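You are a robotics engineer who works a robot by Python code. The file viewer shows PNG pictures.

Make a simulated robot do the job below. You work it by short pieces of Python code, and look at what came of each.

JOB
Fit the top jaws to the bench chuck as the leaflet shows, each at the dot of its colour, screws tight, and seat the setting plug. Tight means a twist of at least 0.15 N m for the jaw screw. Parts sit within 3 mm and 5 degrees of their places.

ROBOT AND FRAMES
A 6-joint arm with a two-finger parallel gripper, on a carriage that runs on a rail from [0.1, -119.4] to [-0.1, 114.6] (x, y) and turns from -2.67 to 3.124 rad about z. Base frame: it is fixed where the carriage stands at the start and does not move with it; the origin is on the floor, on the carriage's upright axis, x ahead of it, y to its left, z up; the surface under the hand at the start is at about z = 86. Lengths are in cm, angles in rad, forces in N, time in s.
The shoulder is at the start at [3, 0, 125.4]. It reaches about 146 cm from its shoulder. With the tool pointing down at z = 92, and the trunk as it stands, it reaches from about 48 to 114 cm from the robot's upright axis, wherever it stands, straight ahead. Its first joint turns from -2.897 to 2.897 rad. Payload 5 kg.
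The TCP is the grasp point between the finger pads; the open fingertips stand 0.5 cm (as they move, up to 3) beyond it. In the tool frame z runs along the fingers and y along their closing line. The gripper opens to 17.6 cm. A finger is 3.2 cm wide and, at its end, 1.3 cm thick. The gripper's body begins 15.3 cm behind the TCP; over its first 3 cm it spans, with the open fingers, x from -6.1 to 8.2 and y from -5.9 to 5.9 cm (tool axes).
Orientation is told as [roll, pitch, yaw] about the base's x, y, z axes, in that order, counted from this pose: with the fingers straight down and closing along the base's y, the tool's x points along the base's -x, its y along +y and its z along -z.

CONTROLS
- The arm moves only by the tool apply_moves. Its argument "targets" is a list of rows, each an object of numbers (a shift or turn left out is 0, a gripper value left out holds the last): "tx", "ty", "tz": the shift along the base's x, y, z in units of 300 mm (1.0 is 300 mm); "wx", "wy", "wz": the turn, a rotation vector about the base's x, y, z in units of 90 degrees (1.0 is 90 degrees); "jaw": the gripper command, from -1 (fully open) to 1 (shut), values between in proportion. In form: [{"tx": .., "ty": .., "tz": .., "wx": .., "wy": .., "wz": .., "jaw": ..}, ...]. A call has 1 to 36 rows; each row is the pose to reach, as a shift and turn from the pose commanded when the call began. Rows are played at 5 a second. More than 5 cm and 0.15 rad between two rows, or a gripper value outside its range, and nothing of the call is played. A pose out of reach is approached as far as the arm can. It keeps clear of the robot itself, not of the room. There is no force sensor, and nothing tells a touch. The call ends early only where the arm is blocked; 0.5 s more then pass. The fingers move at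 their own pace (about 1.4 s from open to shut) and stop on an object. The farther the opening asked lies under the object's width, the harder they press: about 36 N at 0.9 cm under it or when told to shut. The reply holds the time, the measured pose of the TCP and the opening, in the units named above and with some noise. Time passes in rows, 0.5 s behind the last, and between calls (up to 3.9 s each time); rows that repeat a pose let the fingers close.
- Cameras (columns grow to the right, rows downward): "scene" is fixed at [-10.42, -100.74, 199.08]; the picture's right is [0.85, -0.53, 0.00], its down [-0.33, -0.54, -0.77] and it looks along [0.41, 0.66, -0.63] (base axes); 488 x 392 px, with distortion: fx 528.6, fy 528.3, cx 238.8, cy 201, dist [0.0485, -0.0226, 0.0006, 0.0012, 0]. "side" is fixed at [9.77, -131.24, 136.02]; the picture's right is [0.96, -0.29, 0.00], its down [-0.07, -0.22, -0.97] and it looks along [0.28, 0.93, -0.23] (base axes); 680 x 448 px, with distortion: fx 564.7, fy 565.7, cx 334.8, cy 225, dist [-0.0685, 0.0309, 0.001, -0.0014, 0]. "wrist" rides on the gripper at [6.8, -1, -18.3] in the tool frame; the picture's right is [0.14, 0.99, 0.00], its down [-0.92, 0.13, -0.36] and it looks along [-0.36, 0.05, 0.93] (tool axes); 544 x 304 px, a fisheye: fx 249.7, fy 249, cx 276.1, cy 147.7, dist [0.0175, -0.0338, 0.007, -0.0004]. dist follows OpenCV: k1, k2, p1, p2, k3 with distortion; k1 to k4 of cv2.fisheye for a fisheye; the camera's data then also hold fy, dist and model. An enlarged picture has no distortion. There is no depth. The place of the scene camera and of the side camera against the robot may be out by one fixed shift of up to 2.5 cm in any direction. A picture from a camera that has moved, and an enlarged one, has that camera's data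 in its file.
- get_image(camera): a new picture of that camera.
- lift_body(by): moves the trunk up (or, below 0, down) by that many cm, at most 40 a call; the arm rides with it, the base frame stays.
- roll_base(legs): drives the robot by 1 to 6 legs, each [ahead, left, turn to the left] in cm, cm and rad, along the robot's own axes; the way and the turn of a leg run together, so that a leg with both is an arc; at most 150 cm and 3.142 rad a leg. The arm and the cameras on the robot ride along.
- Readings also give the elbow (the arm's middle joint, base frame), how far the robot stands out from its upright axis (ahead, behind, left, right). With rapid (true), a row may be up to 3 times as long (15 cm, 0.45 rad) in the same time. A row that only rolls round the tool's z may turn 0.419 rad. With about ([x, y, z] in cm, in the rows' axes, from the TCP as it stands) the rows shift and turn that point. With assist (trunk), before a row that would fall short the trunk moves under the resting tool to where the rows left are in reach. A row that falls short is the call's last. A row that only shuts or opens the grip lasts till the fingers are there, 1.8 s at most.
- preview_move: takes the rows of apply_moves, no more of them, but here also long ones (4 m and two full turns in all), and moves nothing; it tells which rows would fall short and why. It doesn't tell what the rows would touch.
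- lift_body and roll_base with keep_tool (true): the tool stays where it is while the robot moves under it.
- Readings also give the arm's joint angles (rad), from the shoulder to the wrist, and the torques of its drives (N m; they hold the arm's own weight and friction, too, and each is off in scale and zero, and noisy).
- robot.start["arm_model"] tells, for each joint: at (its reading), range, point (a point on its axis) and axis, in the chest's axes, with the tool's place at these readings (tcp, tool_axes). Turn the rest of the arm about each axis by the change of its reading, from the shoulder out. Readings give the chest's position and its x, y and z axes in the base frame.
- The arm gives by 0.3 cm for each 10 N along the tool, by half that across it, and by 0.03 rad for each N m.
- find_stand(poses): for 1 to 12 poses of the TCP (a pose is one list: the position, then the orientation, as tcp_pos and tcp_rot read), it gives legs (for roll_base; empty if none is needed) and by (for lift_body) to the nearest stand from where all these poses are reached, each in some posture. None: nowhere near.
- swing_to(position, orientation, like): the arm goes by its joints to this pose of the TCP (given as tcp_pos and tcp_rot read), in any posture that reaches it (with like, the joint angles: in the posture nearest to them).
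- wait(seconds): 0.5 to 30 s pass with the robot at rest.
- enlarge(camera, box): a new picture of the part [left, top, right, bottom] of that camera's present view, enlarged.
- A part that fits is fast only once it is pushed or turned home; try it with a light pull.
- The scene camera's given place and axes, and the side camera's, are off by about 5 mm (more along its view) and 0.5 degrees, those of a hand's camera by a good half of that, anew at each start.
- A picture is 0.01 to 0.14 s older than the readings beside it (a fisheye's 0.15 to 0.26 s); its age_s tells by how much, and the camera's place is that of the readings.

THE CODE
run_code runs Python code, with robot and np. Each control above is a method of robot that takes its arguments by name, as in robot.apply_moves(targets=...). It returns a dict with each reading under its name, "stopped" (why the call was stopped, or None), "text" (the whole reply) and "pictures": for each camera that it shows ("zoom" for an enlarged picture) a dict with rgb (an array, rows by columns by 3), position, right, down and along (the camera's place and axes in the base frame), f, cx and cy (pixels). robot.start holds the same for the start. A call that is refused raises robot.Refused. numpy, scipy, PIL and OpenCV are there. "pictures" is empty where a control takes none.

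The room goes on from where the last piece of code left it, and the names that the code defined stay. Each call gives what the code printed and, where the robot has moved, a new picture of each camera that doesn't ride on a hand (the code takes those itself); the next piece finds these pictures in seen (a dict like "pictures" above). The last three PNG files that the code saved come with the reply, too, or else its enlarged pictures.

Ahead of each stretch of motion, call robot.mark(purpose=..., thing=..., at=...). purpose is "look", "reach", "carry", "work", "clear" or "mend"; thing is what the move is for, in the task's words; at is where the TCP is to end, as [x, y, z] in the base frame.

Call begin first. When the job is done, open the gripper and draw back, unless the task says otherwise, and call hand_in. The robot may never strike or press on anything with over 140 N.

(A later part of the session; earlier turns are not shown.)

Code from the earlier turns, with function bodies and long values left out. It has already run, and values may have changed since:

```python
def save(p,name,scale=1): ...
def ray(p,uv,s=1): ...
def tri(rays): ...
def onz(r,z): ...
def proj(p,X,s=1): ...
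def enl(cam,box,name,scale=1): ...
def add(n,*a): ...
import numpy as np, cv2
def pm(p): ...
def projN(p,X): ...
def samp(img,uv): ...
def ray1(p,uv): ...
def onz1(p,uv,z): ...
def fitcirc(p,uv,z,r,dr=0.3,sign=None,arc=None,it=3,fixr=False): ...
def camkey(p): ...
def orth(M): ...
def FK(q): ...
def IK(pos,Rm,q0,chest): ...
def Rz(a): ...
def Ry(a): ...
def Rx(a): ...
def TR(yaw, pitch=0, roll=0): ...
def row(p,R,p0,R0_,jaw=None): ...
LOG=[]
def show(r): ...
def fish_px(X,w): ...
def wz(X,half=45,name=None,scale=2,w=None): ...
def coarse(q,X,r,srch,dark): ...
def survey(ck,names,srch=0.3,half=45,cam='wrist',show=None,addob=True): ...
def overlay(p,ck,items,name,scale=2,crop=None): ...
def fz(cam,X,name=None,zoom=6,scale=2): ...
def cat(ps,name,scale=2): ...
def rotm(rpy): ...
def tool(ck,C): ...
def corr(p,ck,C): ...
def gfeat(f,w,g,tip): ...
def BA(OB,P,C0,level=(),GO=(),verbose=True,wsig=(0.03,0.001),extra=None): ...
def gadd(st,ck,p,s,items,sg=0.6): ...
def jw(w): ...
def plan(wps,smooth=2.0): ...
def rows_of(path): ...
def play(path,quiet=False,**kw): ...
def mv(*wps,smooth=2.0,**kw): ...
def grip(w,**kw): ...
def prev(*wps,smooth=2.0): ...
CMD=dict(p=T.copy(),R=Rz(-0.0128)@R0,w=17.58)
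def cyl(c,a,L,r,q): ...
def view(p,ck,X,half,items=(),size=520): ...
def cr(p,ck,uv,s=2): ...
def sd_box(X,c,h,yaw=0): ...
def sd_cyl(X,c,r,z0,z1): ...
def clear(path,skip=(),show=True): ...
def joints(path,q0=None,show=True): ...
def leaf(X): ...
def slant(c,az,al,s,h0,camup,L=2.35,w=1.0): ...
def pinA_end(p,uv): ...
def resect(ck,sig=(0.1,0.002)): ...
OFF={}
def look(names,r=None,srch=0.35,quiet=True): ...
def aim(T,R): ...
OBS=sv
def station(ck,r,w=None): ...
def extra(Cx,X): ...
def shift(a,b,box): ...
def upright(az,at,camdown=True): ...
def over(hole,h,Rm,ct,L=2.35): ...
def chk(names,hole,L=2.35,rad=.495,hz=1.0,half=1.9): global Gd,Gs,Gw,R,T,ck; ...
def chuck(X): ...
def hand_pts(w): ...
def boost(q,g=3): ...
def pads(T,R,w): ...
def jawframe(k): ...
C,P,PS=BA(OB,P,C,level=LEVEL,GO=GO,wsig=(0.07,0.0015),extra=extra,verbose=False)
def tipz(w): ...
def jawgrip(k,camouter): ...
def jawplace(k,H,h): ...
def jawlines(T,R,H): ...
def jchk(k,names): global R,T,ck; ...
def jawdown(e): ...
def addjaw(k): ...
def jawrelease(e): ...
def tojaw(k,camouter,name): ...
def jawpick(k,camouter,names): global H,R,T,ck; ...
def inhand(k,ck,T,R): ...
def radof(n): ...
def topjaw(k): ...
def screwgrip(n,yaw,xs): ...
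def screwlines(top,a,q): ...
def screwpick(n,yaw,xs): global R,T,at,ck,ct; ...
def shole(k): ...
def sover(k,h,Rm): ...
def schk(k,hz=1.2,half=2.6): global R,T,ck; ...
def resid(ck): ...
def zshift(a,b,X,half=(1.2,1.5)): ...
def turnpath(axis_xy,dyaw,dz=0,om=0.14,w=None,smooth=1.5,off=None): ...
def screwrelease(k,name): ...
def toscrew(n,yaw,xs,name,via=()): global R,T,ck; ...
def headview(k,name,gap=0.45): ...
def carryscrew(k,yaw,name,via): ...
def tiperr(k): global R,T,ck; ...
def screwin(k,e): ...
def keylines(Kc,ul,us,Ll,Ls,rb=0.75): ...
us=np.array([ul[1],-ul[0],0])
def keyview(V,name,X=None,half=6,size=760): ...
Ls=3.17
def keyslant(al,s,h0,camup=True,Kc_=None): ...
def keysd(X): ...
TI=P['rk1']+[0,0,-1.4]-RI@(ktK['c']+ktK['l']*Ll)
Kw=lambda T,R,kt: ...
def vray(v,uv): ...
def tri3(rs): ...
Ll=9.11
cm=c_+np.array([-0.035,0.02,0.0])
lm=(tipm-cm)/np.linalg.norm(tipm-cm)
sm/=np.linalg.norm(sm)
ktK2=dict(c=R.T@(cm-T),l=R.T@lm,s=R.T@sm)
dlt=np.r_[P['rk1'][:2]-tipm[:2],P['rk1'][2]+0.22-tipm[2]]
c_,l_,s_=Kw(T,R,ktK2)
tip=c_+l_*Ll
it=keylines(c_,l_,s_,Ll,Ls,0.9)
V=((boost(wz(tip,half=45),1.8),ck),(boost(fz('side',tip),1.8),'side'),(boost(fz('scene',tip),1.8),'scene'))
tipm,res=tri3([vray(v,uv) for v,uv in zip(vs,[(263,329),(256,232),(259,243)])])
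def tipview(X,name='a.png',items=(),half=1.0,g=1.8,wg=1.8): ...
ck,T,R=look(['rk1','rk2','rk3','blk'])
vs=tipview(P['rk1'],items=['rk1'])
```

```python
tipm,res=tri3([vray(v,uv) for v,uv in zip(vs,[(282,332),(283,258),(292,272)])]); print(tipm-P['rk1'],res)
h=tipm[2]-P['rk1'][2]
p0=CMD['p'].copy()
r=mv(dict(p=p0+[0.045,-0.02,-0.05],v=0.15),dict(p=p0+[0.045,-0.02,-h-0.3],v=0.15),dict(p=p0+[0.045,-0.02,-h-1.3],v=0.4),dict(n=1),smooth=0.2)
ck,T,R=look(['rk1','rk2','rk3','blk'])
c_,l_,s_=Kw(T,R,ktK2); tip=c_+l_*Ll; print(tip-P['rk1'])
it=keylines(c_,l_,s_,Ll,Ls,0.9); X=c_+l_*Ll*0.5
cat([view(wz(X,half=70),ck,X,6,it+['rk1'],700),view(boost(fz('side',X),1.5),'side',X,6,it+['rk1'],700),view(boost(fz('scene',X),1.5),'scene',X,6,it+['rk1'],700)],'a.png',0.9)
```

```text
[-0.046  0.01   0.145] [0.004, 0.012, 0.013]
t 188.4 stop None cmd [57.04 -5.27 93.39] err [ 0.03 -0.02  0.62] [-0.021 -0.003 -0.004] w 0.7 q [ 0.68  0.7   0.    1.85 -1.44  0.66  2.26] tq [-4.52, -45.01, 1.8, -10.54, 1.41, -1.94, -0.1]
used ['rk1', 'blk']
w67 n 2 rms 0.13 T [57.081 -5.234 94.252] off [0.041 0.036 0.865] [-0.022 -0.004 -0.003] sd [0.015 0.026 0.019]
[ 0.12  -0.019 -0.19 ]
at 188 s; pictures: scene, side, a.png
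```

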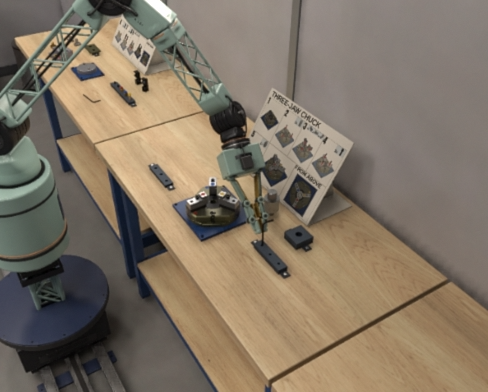

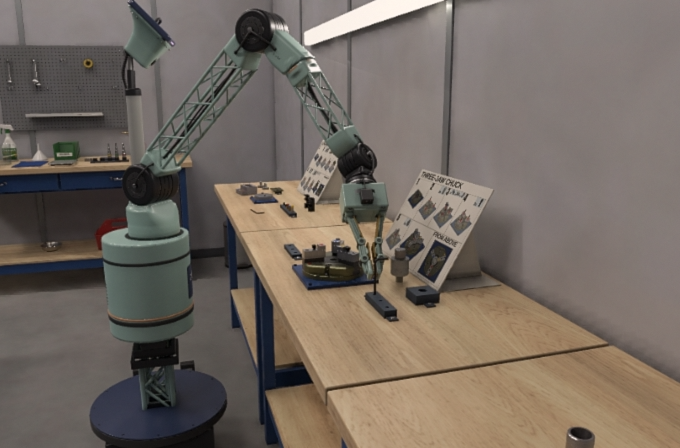

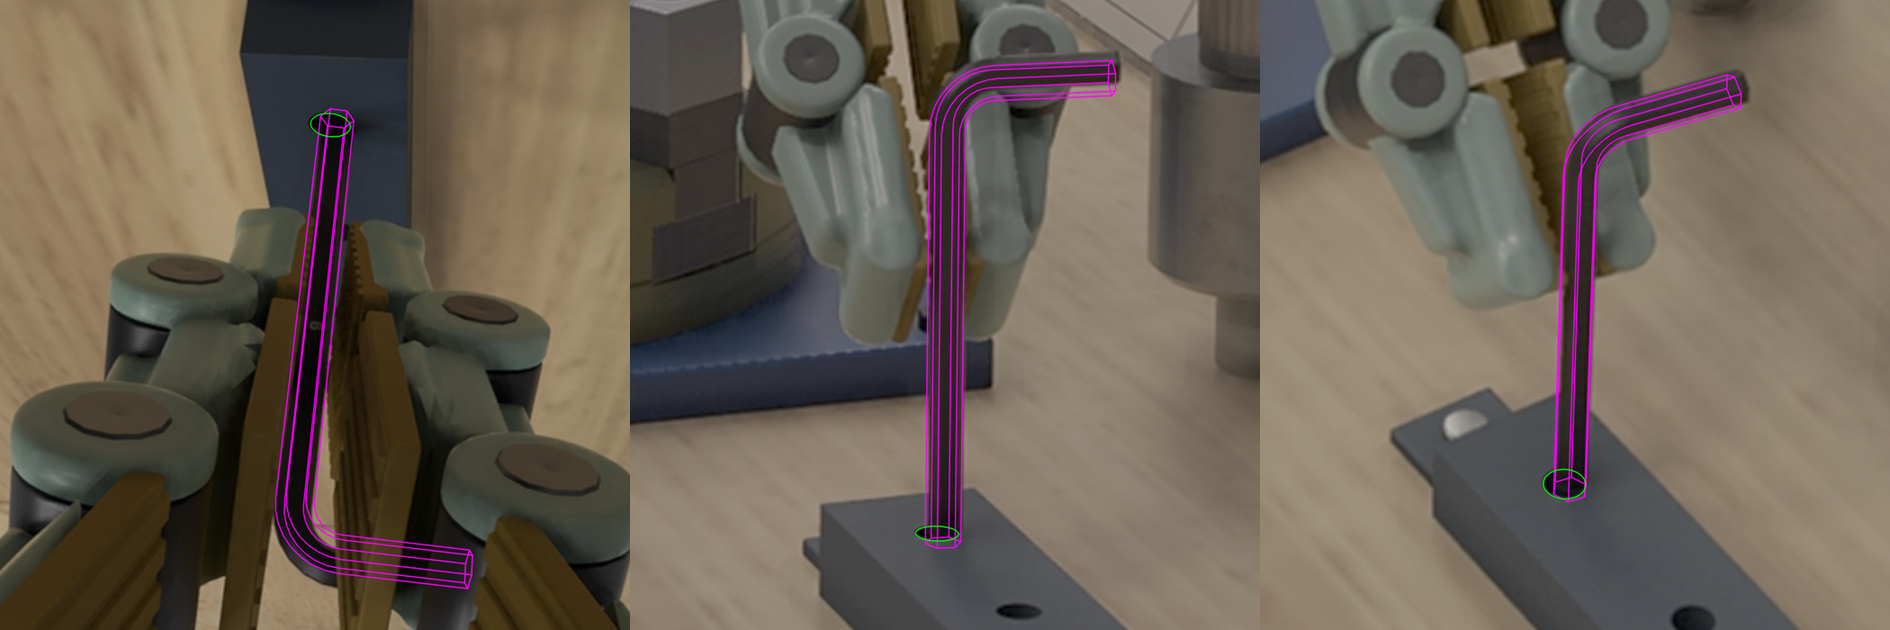

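```python
vs=tipview(P['rk1'],items=['rk1'],g=2.2,wg=2.4)
X=c_+s_*1.5
cat([view(p,k,X,2.4,it,600) for p,k in ((boost(wz(X,half=45),1.8),ck),(boost(fz('side',X),1.6),'side'),(boost(fz('scene',X),1.6),'scene'))],'b.png',1)
```

```text
at 188 s; pictures: a.png, b.png
```

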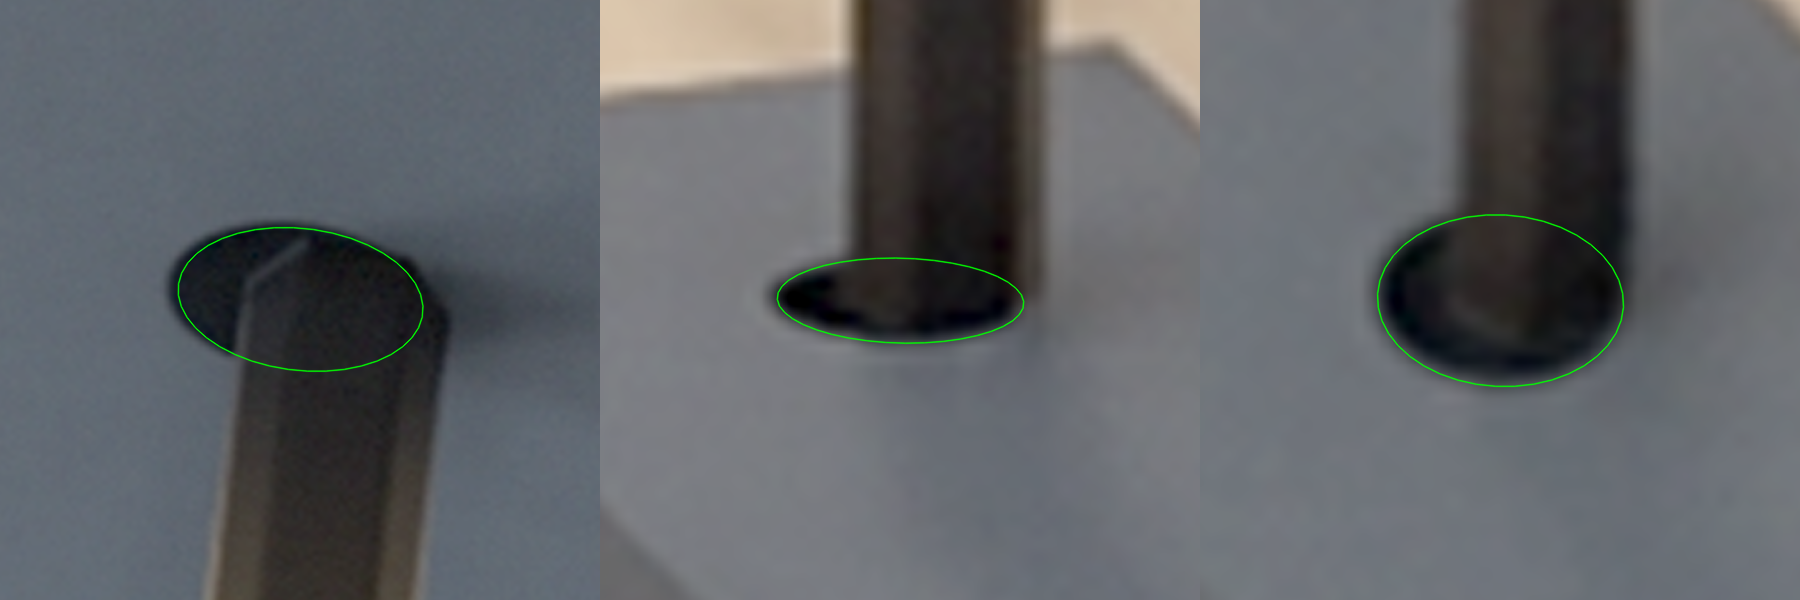

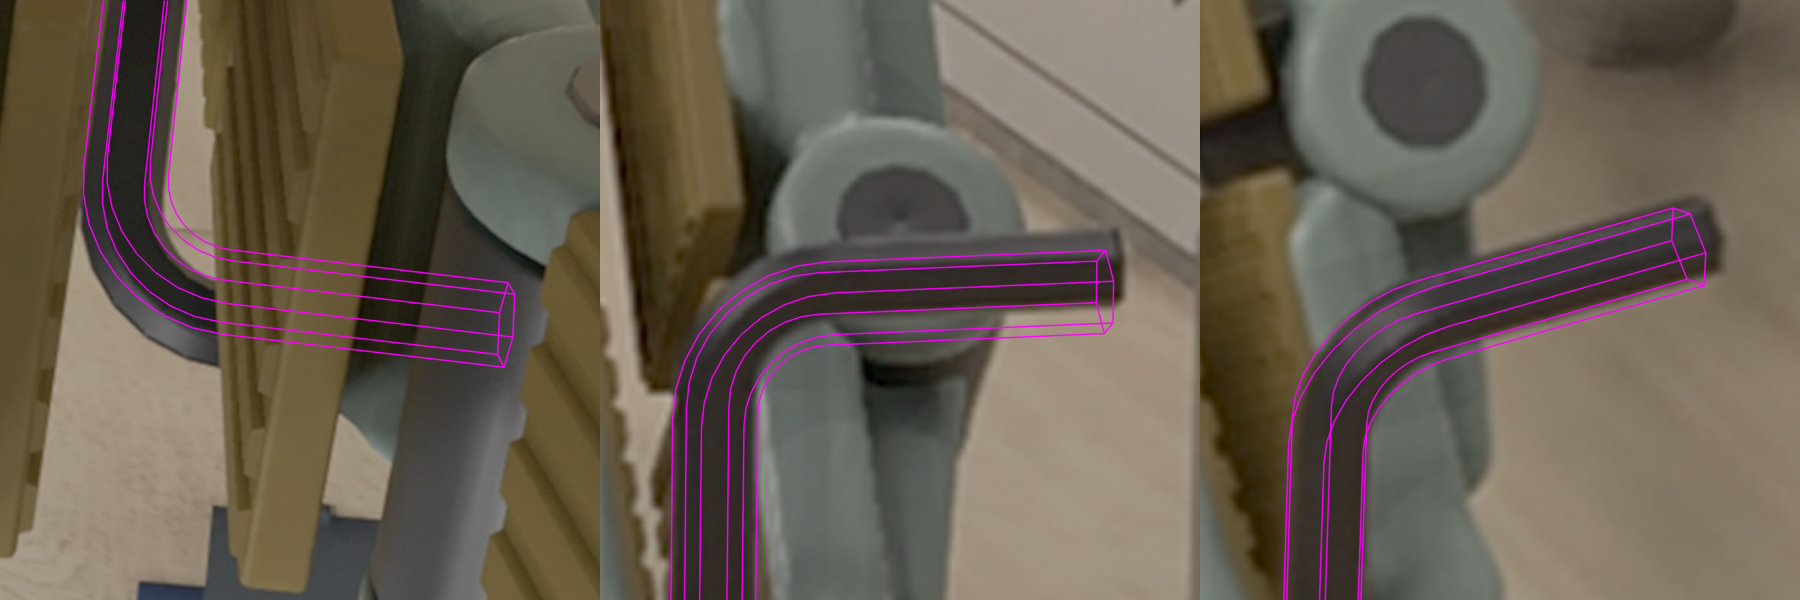

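```python
robot.mark(purpose='mend',thing='hex key',at=[float(x) for x in TI])
p0=CMD['p'].copy()
r=mv(dict(p=p0+[-0.02,0,0.85],v=0.5),dict(p=p0+[-0.13,0.01,0.88],v=0.15),dict(n=1),smooth=0.1)
ck,T,R=look(['rk1','rk2','rk3','blk'])
vs=tipview(P['rk1'],items=['rk1'],g=2.2,wg=2.4)
```

```text
t 189.4 stop None cmd [56.91 -5.26 94.27] err [-0.06  0.14 -0.22] [-0.002 -0.003 -0.001] w 0.7 q [ 0.69  0.7   0.    1.85 -1.4   0.64  2.22] tq [-2.45, -59.4, 3.47, -17.31, -0.76, 1.76, -0.05]
used ['rk1', 'blk']
w68 n 2 rms 0.04 T [56.904 -5.225 94.091] off [-0.007  0.036 -0.176] [-0.001 -0.004 -0.002] sd [0.015 0.026 0.019]
at 189 s; pictures: scene, side, a.png
```

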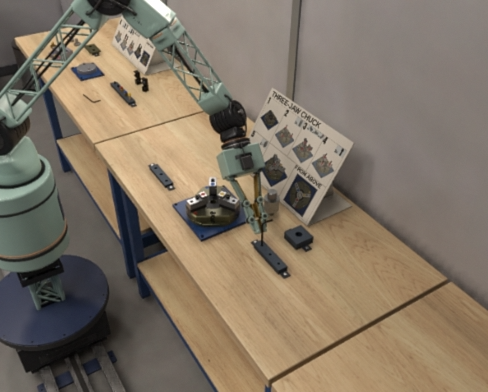

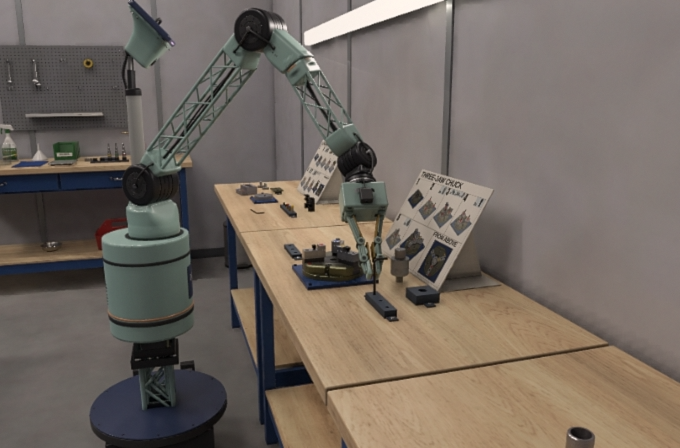

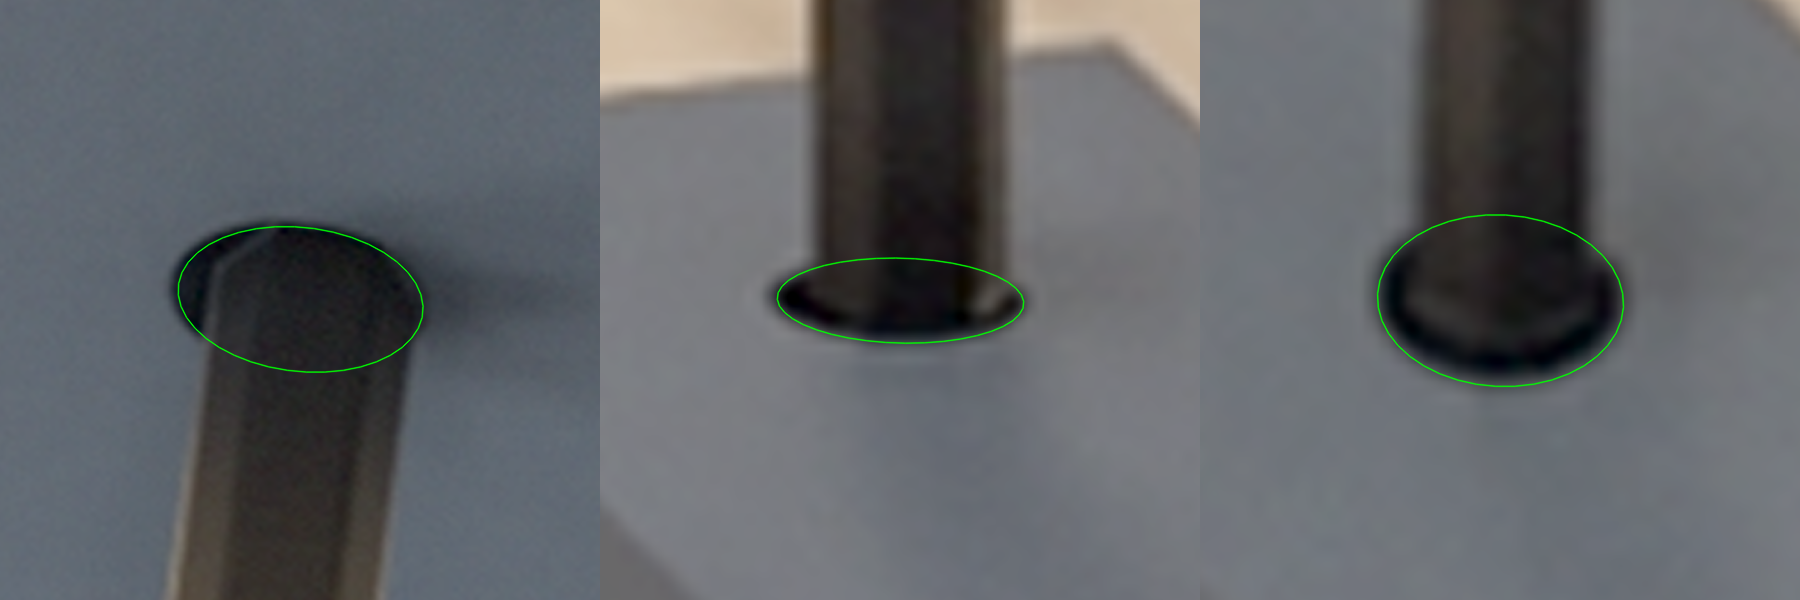

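```python
robot.mark(purpose='carry',thing='hex key',at=[56.9,-5.26,92.8])
p0=CMD['p'].copy()
r=mv(dict(p=p0+[-0.03,0,-0.45],v=0.2),dict(n=1))
ck,T,R=look(['rk1','rk2','rk3','blk'])
if OFF['p'][2]<-0.02:
    r=mv(dict(p=p0+[-0.03,0,-1.35],v=0.4),dict(n=1))
    ck,T,R=look(['rk1','rk2','rk3','blk'])
ktK3=dict(ktK2); ktK3['c']=ktK2['c']-ktK2['l']*0.17
c_,l_,s_=Kw(T,R,ktK3); tip=c_+l_*Ll; print(tip-P['rk1'])
it=keylines(c_,l_,s_,Ll,Ls,0.9); X=c_+l_*Ll*0.5
cat([view(wz(X,half=70),ck,X,6,it+['rk1'],700),view(boost(fz('side',X),1.5),'side',X,6,it+['rk1'],700),view(boost(fz('scene',X),1.5),'scene',X,6,it+['rk1'],700)],'a.png',0.9)
```

```text
t 190.6 stop None cmd [56.88 -5.26 93.82] err [ 0.1   0.15 -0.08] [-0.002 -0.003 -0.001] w 0.7 q [ 0.69  0.7   0.    1.85 -1.41  0.64  2.23] tq [-3.21, -57.79, 0.68, -16.36, -0.9, 1.19, 0.18]
used ['rk1', 'blk']
w69 n 2 rms 0.05 T [56.976 -5.199 93.716] off [ 0.095  0.062 -0.101] [-0.001 -0.003 -0.002] sd [0.014 0.025 0.018]
t 192.0 stop None cmd [56.88 -5.26 92.92] err [-0.01  0.16 -0.15] [-0.003 -0.004  0.001] w 0.7 q [ 0.69  0.71  0.    1.86 -1.43  0.64  2.26] tq [-0.41, -58.0, 0.56, -16.91, -0.61, 1.62, 0.26]
used ['rk1', 'blk']
w70 n 2 rms 0.03 T [56.884 -5.231 92.68 ] off [ 0.003  0.03  -0.237] [-0.002 -0.005 -0.002] sd [0.013 0.025 0.018]
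[-0.067  0.119 -1.649]
at 192 s; pictures: scene, side, a.png
```

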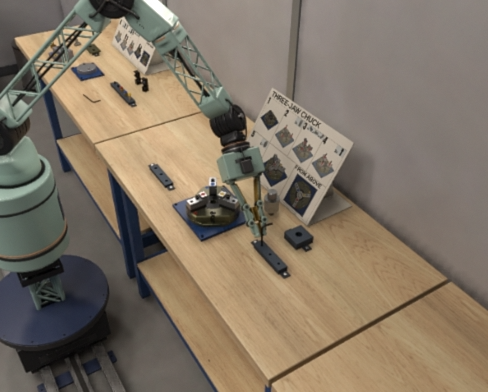

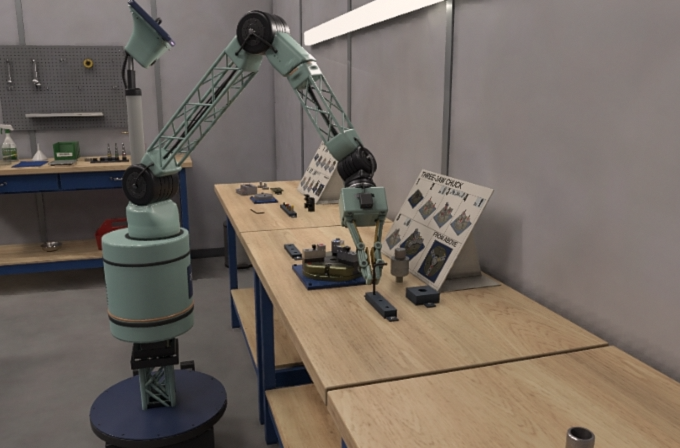

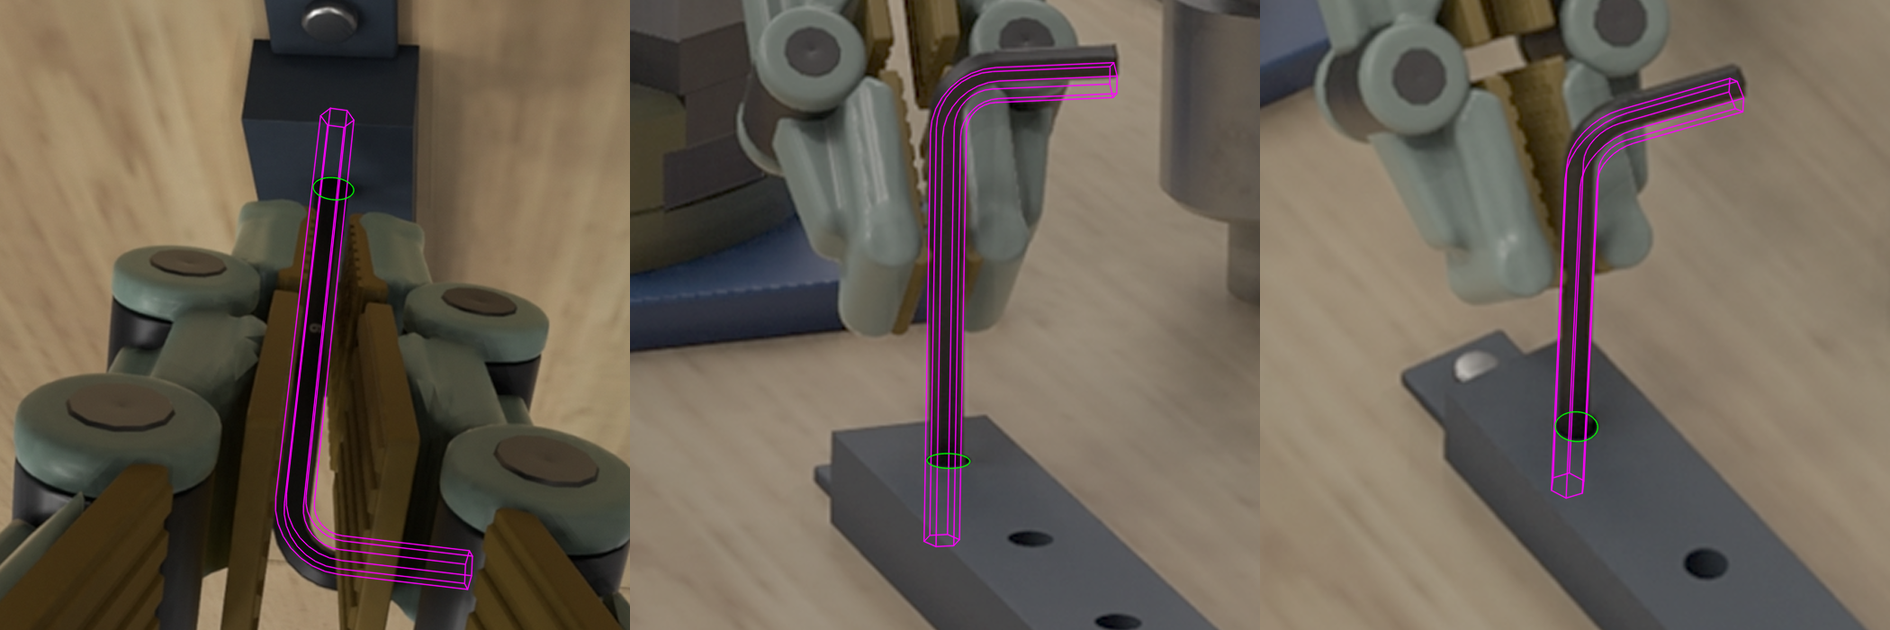

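```python
REL=dict(p=CMD['p'].copy(),R=CMD['R'].copy(),T=T.copy(),Rt=R.copy())
zt=CMD['R'][:,2]; pB=CMD['p']-zt*5+[0,0,1.5]
robot.mark(purpose='clear',thing='hex key',at=[float(x) for x in pB])
r=mv(dict(w=2.6,n=2),dict(p=CMD['p']-zt*1.5,v=0.8),dict(p=pB,v=1.6),dict(n=1),smooth=1.0)
ck,T,R=look(['rk1','rk2','rk3','blk'])
X=P['rk1']+[0.5,0,3.7]
pw=wz(X,half=70); ps=boost(fz('side',X),1.5); pc=boost(fz('scene',X),1.5)
cat([view(pw,ck,X,5.5,[],700),view(ps,'side',X,5.5,[],700),view(pc,'scene',X,5.5,[],700)],'a.png',0.9)
```

```text
t 194.2 stop None cmd [57.4  -1.83 98.01] err [ 0.04  0.13 -0.04] [-0.    -0.002 -0.004] w 2.6 q [ 0.65  0.63  0.    1.88 -1.33  0.67  2.18] tq [-1.3, -56.14, 4.01, -18.34, -0.89, 1.45, 0.0]
used ['rk1', 'blk']
w71 n 2 rms 0.17 T [57.337 -1.76  97.963] off [-0.066  0.066 -0.05 ] [-0.001 -0.004 -0.002] sd [0.025 0.031 0.025]
at 194 s; pictures: scene, side, a.png
```

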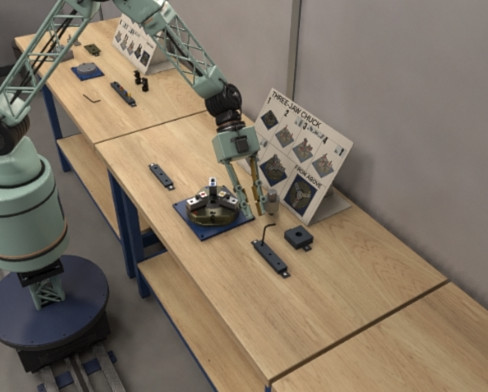

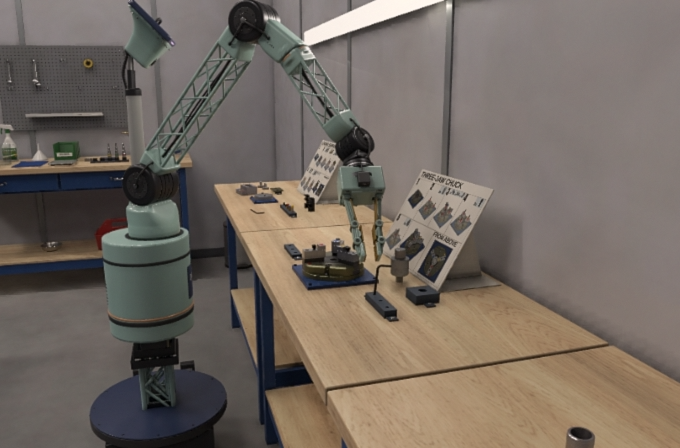

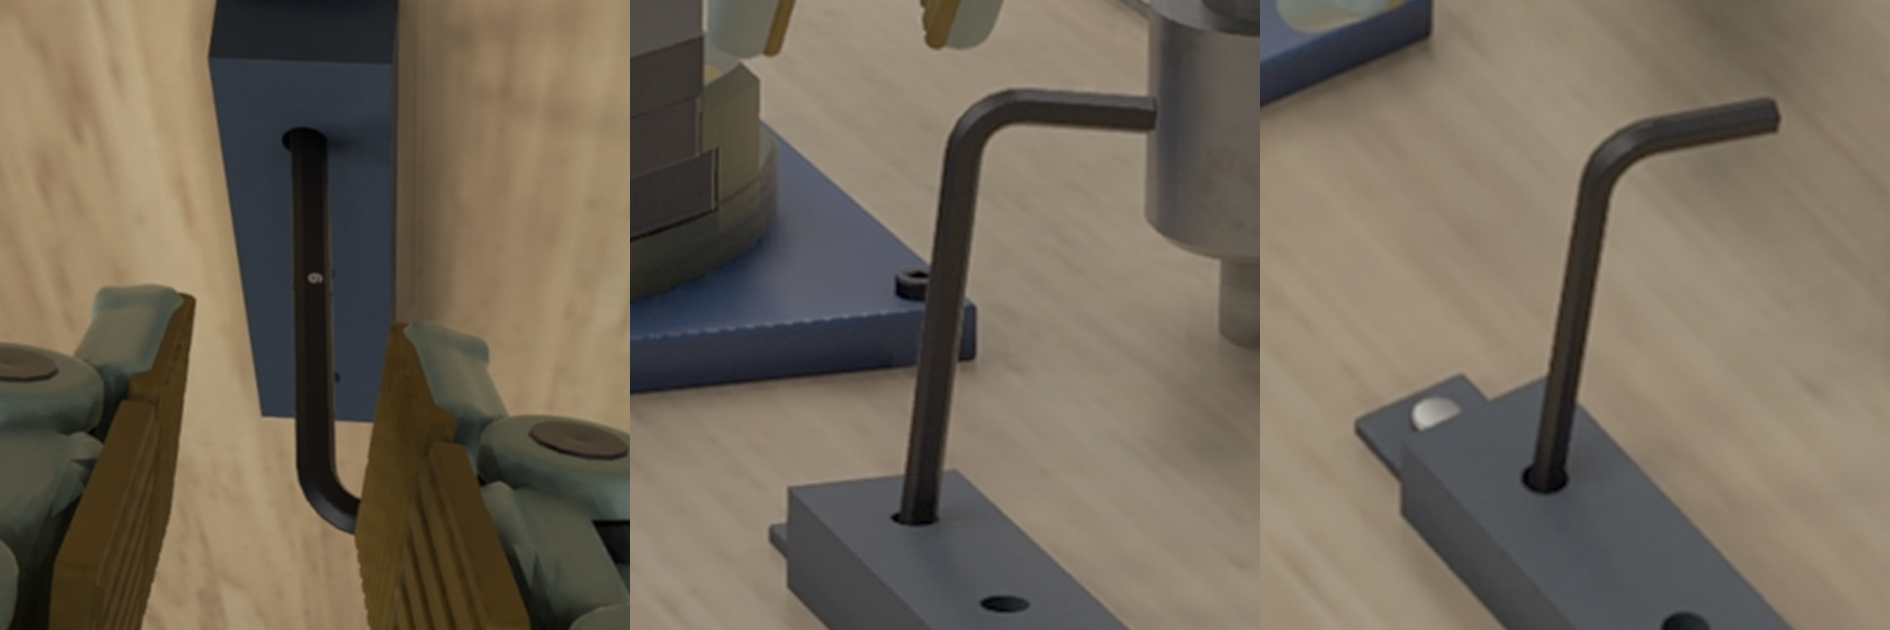

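```python
from scipy.optimize import least_squares
from scipy.spatial.transform import Rotation as Rot
from scipy.ndimage import map_coordinates, gaussian_filter
KR=0.335
def keypts(c,l,s,u,rb=0.9,Ll_=None):
    """hex ring at arc parameter u: u<0 along the long leg from the corner, u>0 along the short leg; |u|<rb is the bend"""
    n=np.cross(l,s); a=np.arange(6)*np.pi/3; i=KR*np.cos(a); h=KR*np.sin(a)
    if u<=-rb: cen=c+l*(-u); inw=s; t=-l
    elif u>=rb: cen=c+s*u; inw=l; t=s
    else:
        th=(u+rb)/(2*rb)*np.pi/2; inw=s*np.cos(th)+l*np.sin(th); cen=c+(l+s)*rb-rb*inw; t=-l*np.cos(th)+s*np.sin(th)
    return cen,cen+np.outer(i,inw)+np.outer(h,n),t
def keyfit(views,c,l,s,us_,srch=(0.45,0.25,0.12,0.08),free=(0,1,2,3,4,5),ends=(),quiet=False):
    """views: list of (picture,ck); us_: list of stations per view"""
    qs=[corr(p,k,C) for p,k in views]; gs=[gaussian_filter(np.log(p['rgb'].astype(float).mean(2)+8),1.0) for p,k in views]
    def pose(x):
        Q=Rot.from_rotvec(x[3:]).as_matrix(); return c+x[:3],Q@l,Q@s
    def pred(q,ps,u,side):
        cen,ring,t=keypts(*ps,u); a=projN(q,cen); b=projN(q,cen+t*0.1); d=(b-a)/np.linalg.norm(b-a)
        nn=np.array([-d[1],d[0]])*side if abs(side)==1 else d*np.sign(side)
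        rr=projN(q,ring); k=np.argmax(rr@nn); return rr[k] if abs(side)==2 else a+nn*((rr[k]-a)@nn),nn,q['f']/((cen-q['position'])@q['along'])
    x=np.zeros(6); fr=list(free)
    for sr in srch:
        ps=pose(x); obs=[]
        for vi,(q,g) in enumerate(zip(qs,gs)):
            st=[(u,sd) for u in us_[vi] for sd in(1,-1)]+[(Ls,2) if e=='s' else (-Ll,-2) for v_,e in ends if v_==vi]
            for u,sd in st:
                e,nn,sc=pred(q,ps,u,sd); tt=np.linspace(-sr,sr,41)*sc; tv=np.array([-nn[1],nn[0]])
                prof=0
                for o in(-0.06,0,0.06):
                    f=lambda z:map_coordinates(g,[(e[1]+o*sc*tv[1]+z*nn[1]),(e[0]+o*sc*tv[0]+z*nn[0])],order=1,mode='nearest')
                    prof=prof+np.exp(f(tt+0.025*sc))-np.exp(f(tt-0.025*sc))
                k=np.argmax(prof)
                if 0<k<40 and prof[k]>12:
                    kk=0.5*(prof[k-1]-prof[k+1])/(prof[k-1]-2*prof[k]+prof[k+1]); obs.append((vi,u,sd,e+nn*(tt[k]+kk*(tt[1]-tt[0])),nn,sc))
        def res(y):
            xx=x.copy(); xx[fr]=y; ps=pose(xx)
            return np.array([((pred(qs[vi],ps,u,sd)[0]-e)@nn)/sc*(3 if abs(sd)==2 else 1) for vi,u,sd,e,nn,sc in obs]+list(0.01*xx[:3])+list(0.03*xx[3:]))
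        o=least_squares(res,x[fr],loss='soft_l1',f_scale=0.015); x[fr]=o.x
    rr=res(x[fr])[:-6]
    if not quiet: print('n',[sum(1 for o_ in obs if o_[0]==i) for i in range(len(views))],'rms',[round(float(np.sqrt(np.mean([r_**2 for r_,o_ in zip(rr,obs) if o_[0]==i] or [0]))),3) for i in range(len(views))],'mean',round(float(rr.mean()),3),'dx',x.round(3))
    return pose(x)
l0=-(np.array([0,0,1.])+us*0.09); l0/=np.linalg.norm(l0); s0=us-l0*(us@l0); s0/=np.linalg.norm(s0); c0=P['rk1']+[0,0,-1.5]-us*0.08-l0*Ll
VV=[(pw,ck),(ps,'side'),(pc,'scene')]
al=list(np.arange(-7.2,3.05,0.3))
KS=keyfit(VV,c0,l0,s0,[list(np.arange(-7.0,0.1,0.3)),al,al],ends=[(1,'s'),(2,'s')])
print(KS,'tip',KS[0]+KS[1]*Ll-P['rk1'],'tilt',np.degrees(np.arccos(-KS[1][2])),'az s',np.degrees(np.arctan2(KS[2][1],KS[2][0])))
it=keylines(*KS,Ll,Ls,0.9)
cat([view(p,k,X,5.5,it,700) for p,k in VV],'a.png',0.9)
```

```text
n [47, 68, 71] rms [0.028, 0.018, 0.03] mean 0.003 dx [ 0.139  0.03  -0.012 -0.002  0.02  -0.014]
(array([57.356, -8.113, 95.422]), array([-0.108,  0.013, -0.994]), array([ 0.981, -0.163, -0.109])) tip [-0.116  0.039 -1.495] tilt 6.242921425688664 az s -9.459332746840117
at 194 s; pictures: a.png
```

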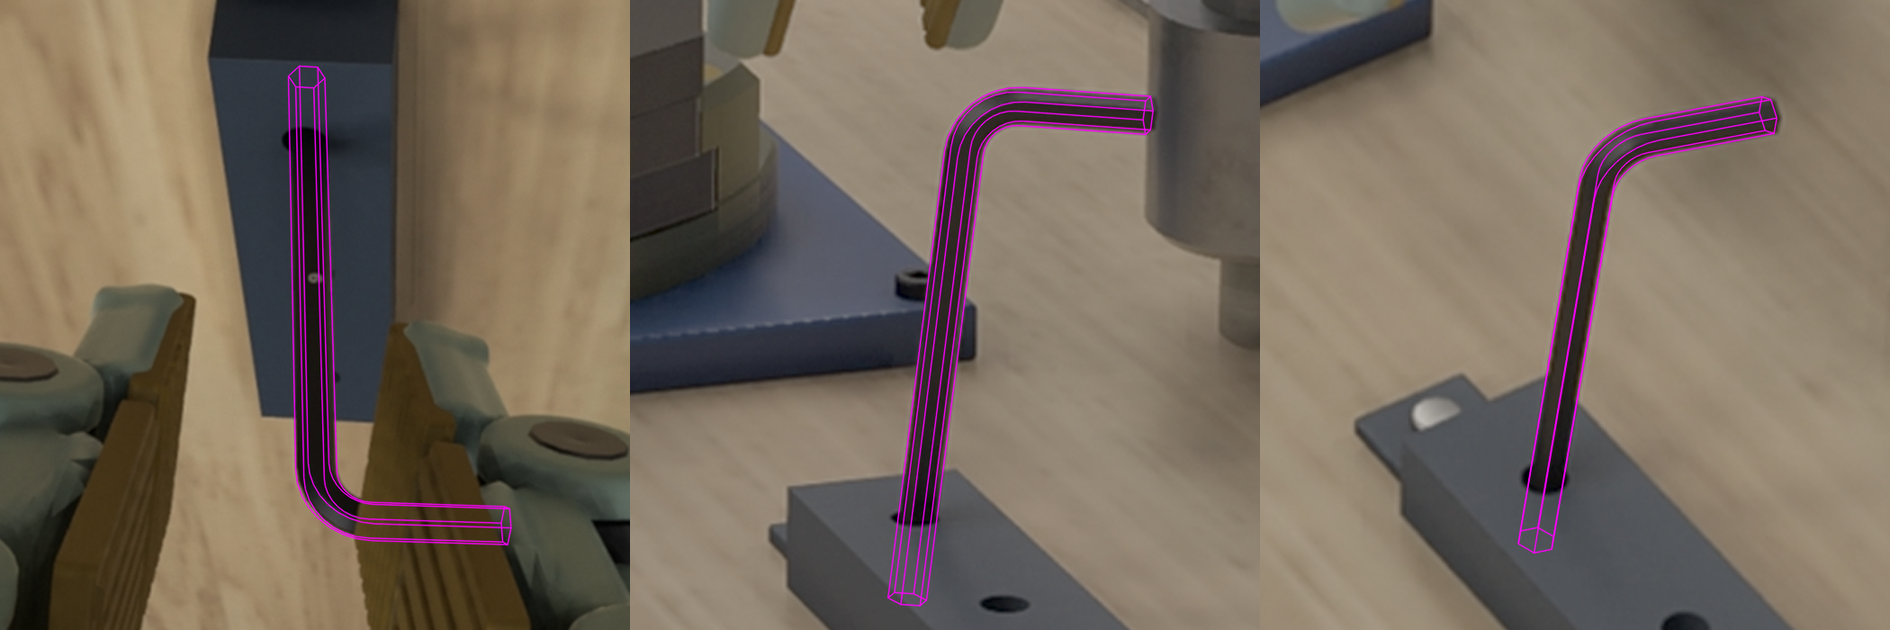

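```python
def segd(X,a,b):
    X=np.asarray(X); t=np.clip((X-a)@(b-a)/((b-a)@(b-a)),0,1); return np.linalg.norm(X-a-t[...,None]*(b-a),axis=-1)
def setkeyobs(K): OBS['key']=lambda X,K=K: np.minimum(segd(X,K[0],K[0]+K[1]*Ll),segd(X,K[0],K[0]+K[2]*Ls))-0.35
OBS.pop('keyshort',None); setkeyobs(KS)
def topgrasp(K,d=2.6):
    c,l,s=K; R=np.stack([-s,np.cross(l,-s),l],1); return c+l*(d-2.82),R
TG,RG=topgrasp(KS); print(TG,RG,np.linalg.det(RG))
Th=TG-RG[:,2]*3.7
Rm=Rot.from_matrix(CMD['R'])*Rot.from_rotvec(0.5*(Rot.from_matrix(CMD['R']).inv()*Rot.from_matrix(RG)).as_rotvec())
wps=[dict(p=np.array([57.7,-4.5,101.3]),R=Rm.as_matrix(),v=2.5,om=0.14,w=2.3),dict(p=Th-RG[:,2]*1.2,R=RG,v=2.5,om=0.14,w=2.0),dict(p=Th,v=0.7),dict(n=1)]
path=plan(wps,2.0); print(len(path)); clear(path); joints(path)
```

```text
[57.38  -8.116 95.641] [[-0.981  0.164 -0.108]
 [ 0.163  0.986  0.013]
 [ 0.109 -0.005 -0.994]] 0.9999999999999999
18
clearance [('key', (1.14, 17)), ('plug', (5.75, 0)), ('Ty', (6.66, 0)), ('Tb', (7.58, 0)), ('rack', (7.61, 0))] of 18
q end [ 0.9   0.82  0.    1.19 -0.08  1.21 -0.71] min [ 0.66  0.58  0.    1.18 -1.31  0.5  -0.71] max [ 0.9   0.82  0.    1.87 -0.08  1.22  2.11] step [0.03 0.04 0.   0.08 0.19 0.11 0.32]
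at 194 s; pictures: none, as the robot has not moved
```

```python
robot.mark(purpose='reach',thing='hex key',at=[float(x) for x in TG])
r=play(path)
ck,T,R=look(['rk2','rk3','blk','Fyd','Tyo','Tyd','Frd','Tro'])
X=KS[0]+KS[1]*2+KS[2]*1
pw=wz(X,half=70); ps=boost(fz('side',X),1.5); pc=boost(fz('scene',X),1.5)
VV=[(pw,ck),(ps,'side'),(pc,'scene')]
it=keylines(*KS,Ll,Ls,0.9)+pads(T,R,2.0)
cat([view(p,k,X,5.5,it,700) for p,k in VV],'a.png',0.9)
print('key in tool',R.T@(KS[0]-T),R.T@KS[1],R.T@KS[2])
```

```text
t 198.0 stop None cmd [57.78 -8.16 99.32] err [ 0.12  0.1  -0.31] [-0.    -0.002 -0.005] w 2.14 q [ 0.89  0.82  0.    1.2  -0.08  1.2  -0.71] tq [-2.01, -71.6, 0.94, -19.44, 0.09, 0.4, -0.14]
used ['rk2', 'rk3', 'blk', 'Tyo', 'Tyd', 'Frd', 'Tro']
w72 n 7 rms 2.13 T [57.831 -8.094 99.252] off [ 0.052  0.07  -0.067] [-0.001  0.001 -0.005] sd [0.011 0.016 0.01 ]
key in tool [ 0.043 -0.075  3.858] [-0.001  0.001  1.   ] [-1.     0.005 -0.001]
at 198 s; pictures: scene, side, a.png
```

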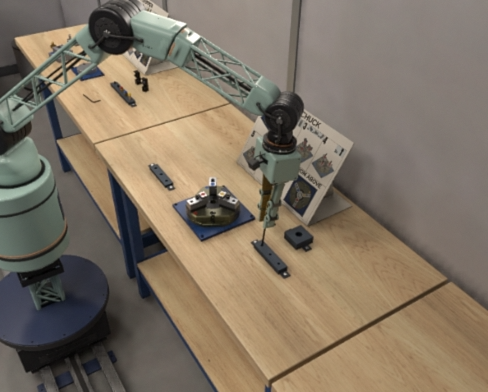

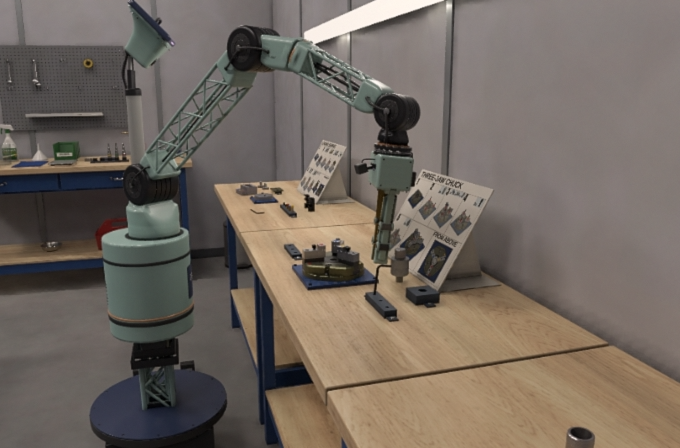

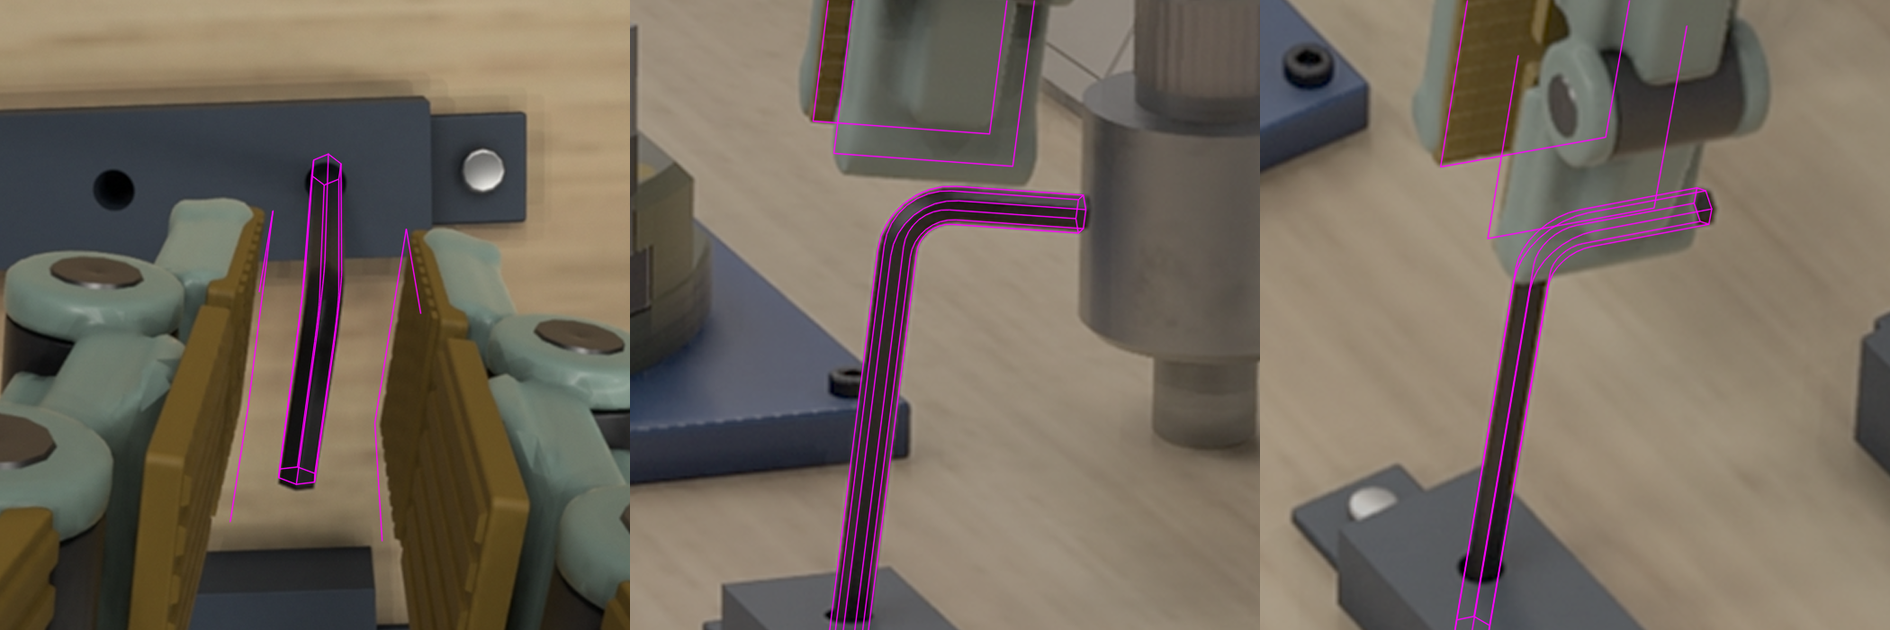

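```python
def rect(p,ck,X,half=1.0,size=500,items=()):
    """top view of the plane z=X[2] round X: right = +x, up = +y"""
    q=corr(p,ck,C); g=(np.arange(size)+0.5-size/2)/size*2*half
    W=np.stack([X[0]+g[None,:]+0*g[:,None],X[1]-g[:,None]+0*g[None,:],np.full((size,size),X[2])],-1).reshape(-1,3)
    u=projN(q,W).reshape(size,size,2).astype(np.float32)
    im=cv2.remap(p['rgb'].astype(np.uint8),u[...,0],u[...,1],cv2.INTER_CUBIC)
    for it in items:
        it=np.array(it); uu=np.stack([(it[:,0]-X[0])/half*size/2+size/2-0.5,-(it[:,1]-X[1])/half*size/2+size/2-0.5],1)
        cv2.polylines(im,[(uu*16).round().astype(np.int32)],False,(255,0,255),1,cv2.LINE_AA,4)
    return dict(rgb=im)
HT={k:np.r_[P[k+'i'][:2],95.09+0.46] for k in 'ryb'}
PW={k:wz(HT[k],half=30) for k in 'ryb'}; PC={k:fz('scene',HT[k]) for k in 'ryb'}
cat([rect(boost(PW[k],2.5),ck,HT[k]) for k in 'ryb'],'a.png',1)
cat([rect(boost(PC[k],2.5),'scene',HT[k]) for k in 'ryb'],'b.png',1)
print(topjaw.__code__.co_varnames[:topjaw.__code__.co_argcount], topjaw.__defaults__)
for k in 'ryb':
    old={n:P['T'+k+n].copy() for n in 'oid'}
    try:
        topjaw(k); print(k,{n:(P['T'+k+n]-old[n]).round(3) for n in 'oid'})
    except Exception as e: print(k,e)
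```

```text
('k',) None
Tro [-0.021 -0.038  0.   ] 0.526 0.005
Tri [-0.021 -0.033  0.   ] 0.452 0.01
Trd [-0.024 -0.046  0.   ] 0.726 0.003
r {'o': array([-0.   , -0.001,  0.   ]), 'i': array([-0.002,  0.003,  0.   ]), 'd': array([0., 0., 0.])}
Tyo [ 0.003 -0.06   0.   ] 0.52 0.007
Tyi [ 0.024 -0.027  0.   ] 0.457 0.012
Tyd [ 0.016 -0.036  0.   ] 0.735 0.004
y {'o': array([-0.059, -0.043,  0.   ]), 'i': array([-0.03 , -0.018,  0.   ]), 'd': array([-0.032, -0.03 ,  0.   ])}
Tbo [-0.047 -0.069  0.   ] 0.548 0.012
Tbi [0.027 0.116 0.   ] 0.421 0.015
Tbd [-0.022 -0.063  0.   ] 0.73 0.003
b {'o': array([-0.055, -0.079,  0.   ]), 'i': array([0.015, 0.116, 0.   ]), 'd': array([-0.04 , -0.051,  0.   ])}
at 198 s; pictures: a.png, b.png
```

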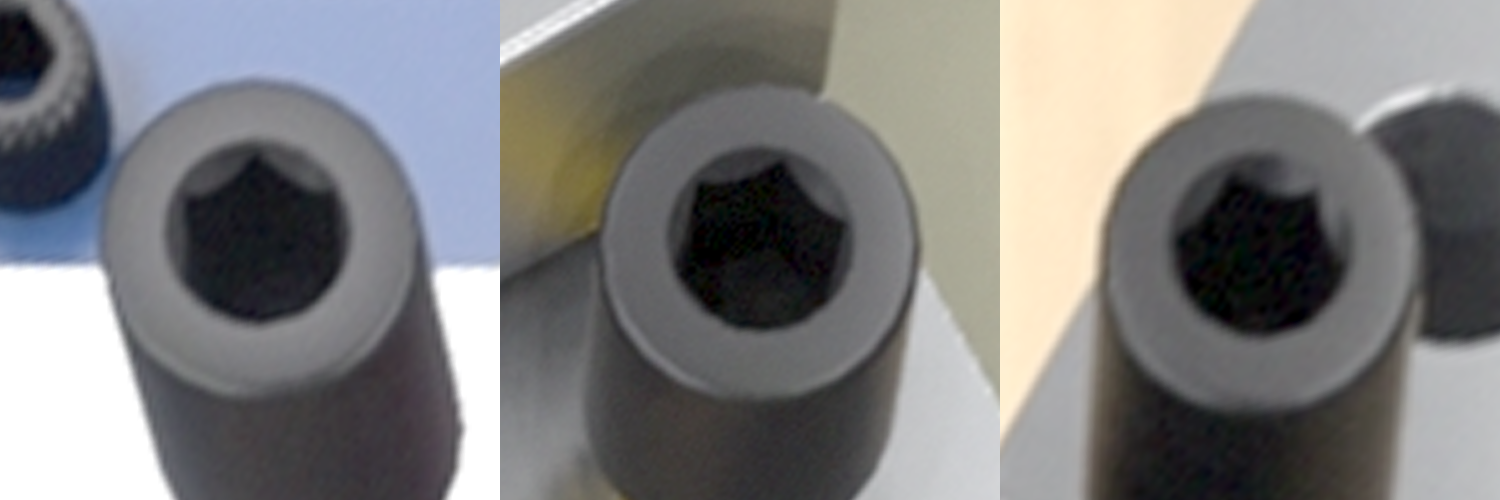

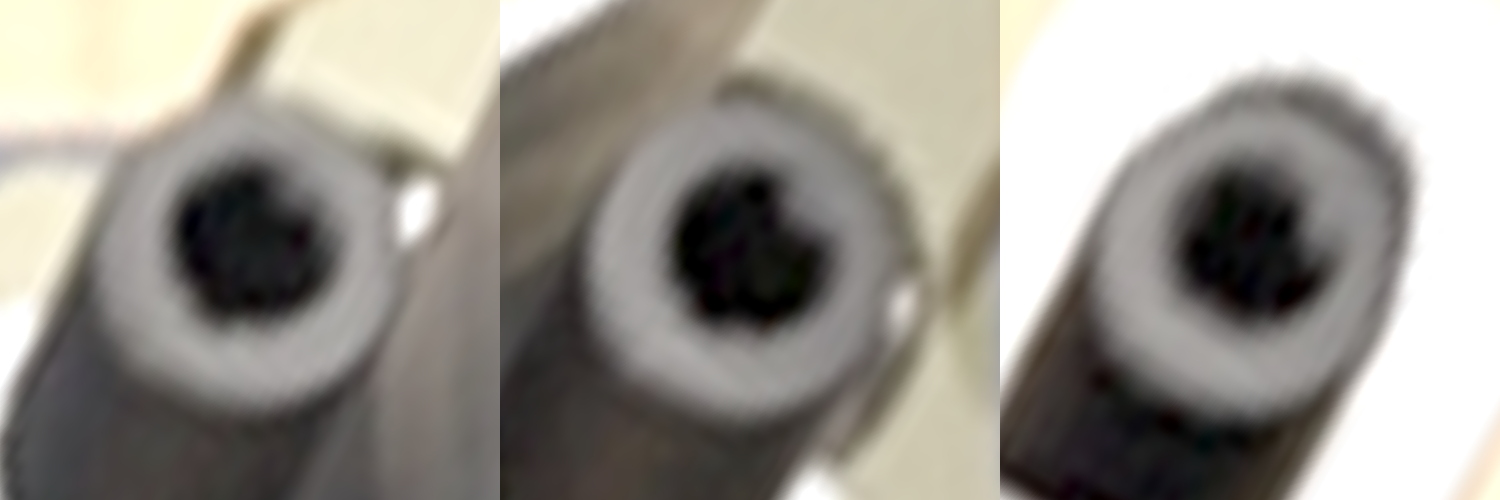

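```python
HEX=dict(r=30.9,y=15.5,b=45.3)
for k in 'ryb': P['T'+k+'i'][:2]=P[k+'i'][:2]
ck,T,R=look(['rk2','rk3','blk','Tyo','Tyd','Frd','Tro','Trd'])
a=aim(TG,RG)
r=mv(dict(p=a['p']-RG[:,2]*0.5,R=a['R'],v=1.2),dict(p=a['p'],v=0.4),dict(n=1),smooth=0.8)
ck,T,R=look(['rk2','rk3','blk','Tyo','Tyd','Frd','Tro','Trd'])
pw=wz(X,half=70); ps=boost(fz('side',X),1.5); pc=boost(fz('scene',X),1.5)
VV=[(pw,ck),(ps,'side'),(pc,'scene')]
it=keylines(*KS,Ll,Ls,0.9)+pads(T,R,2.0)
cat([view(p,k,X,5.5,it,700) for p,k in VV],'a.png',0.9)
print('key in tool',R.T@(KS[0]-T),R.T@KS[1],R.T@KS[2],'tip',R.T@(KS[0]+Ll*KS[1]-T))
```

```text
used ['rk2', 'rk3', 'blk', 'Tyo', 'Tyd', 'Frd', 'Tro', 'Trd']
w73 n 8 rms 0.49 T [57.813 -8.111 99.23 ] off [ 0.034  0.053 -0.089] [-0.    -0.    -0.004] sd [0.009 0.014 0.009]
t 199.3 stop None cmd [57.35 -8.17 95.73] err [ 0.2  -0.07 -0.24] [ 0.    -0.002  0.001] w 2.14 q [ 0.9   0.84  0.    1.23 -0.08  1.15 -0.71] tq [-2.68, -71.61, 4.09, -21.79, 0.3, 0.51, 0.2]
used ['rk2', 'rk3', 'blk', 'Tyo', 'Tyd', 'Frd', 'Tro', 'Trd']
w74 n 8 rms 0.54 T [57.425 -8.239 95.586] off [ 0.079 -0.071 -0.144] [ 0.  0. -0.] sd [0.006 0.011 0.009]
key in tool [0.07  0.115 0.172] [-0.001  0.     1.   ] [-1.    -0.004 -0.001] tip [0.065 0.116 9.282]
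at 199 s; pictures: scene, side, a.png
```

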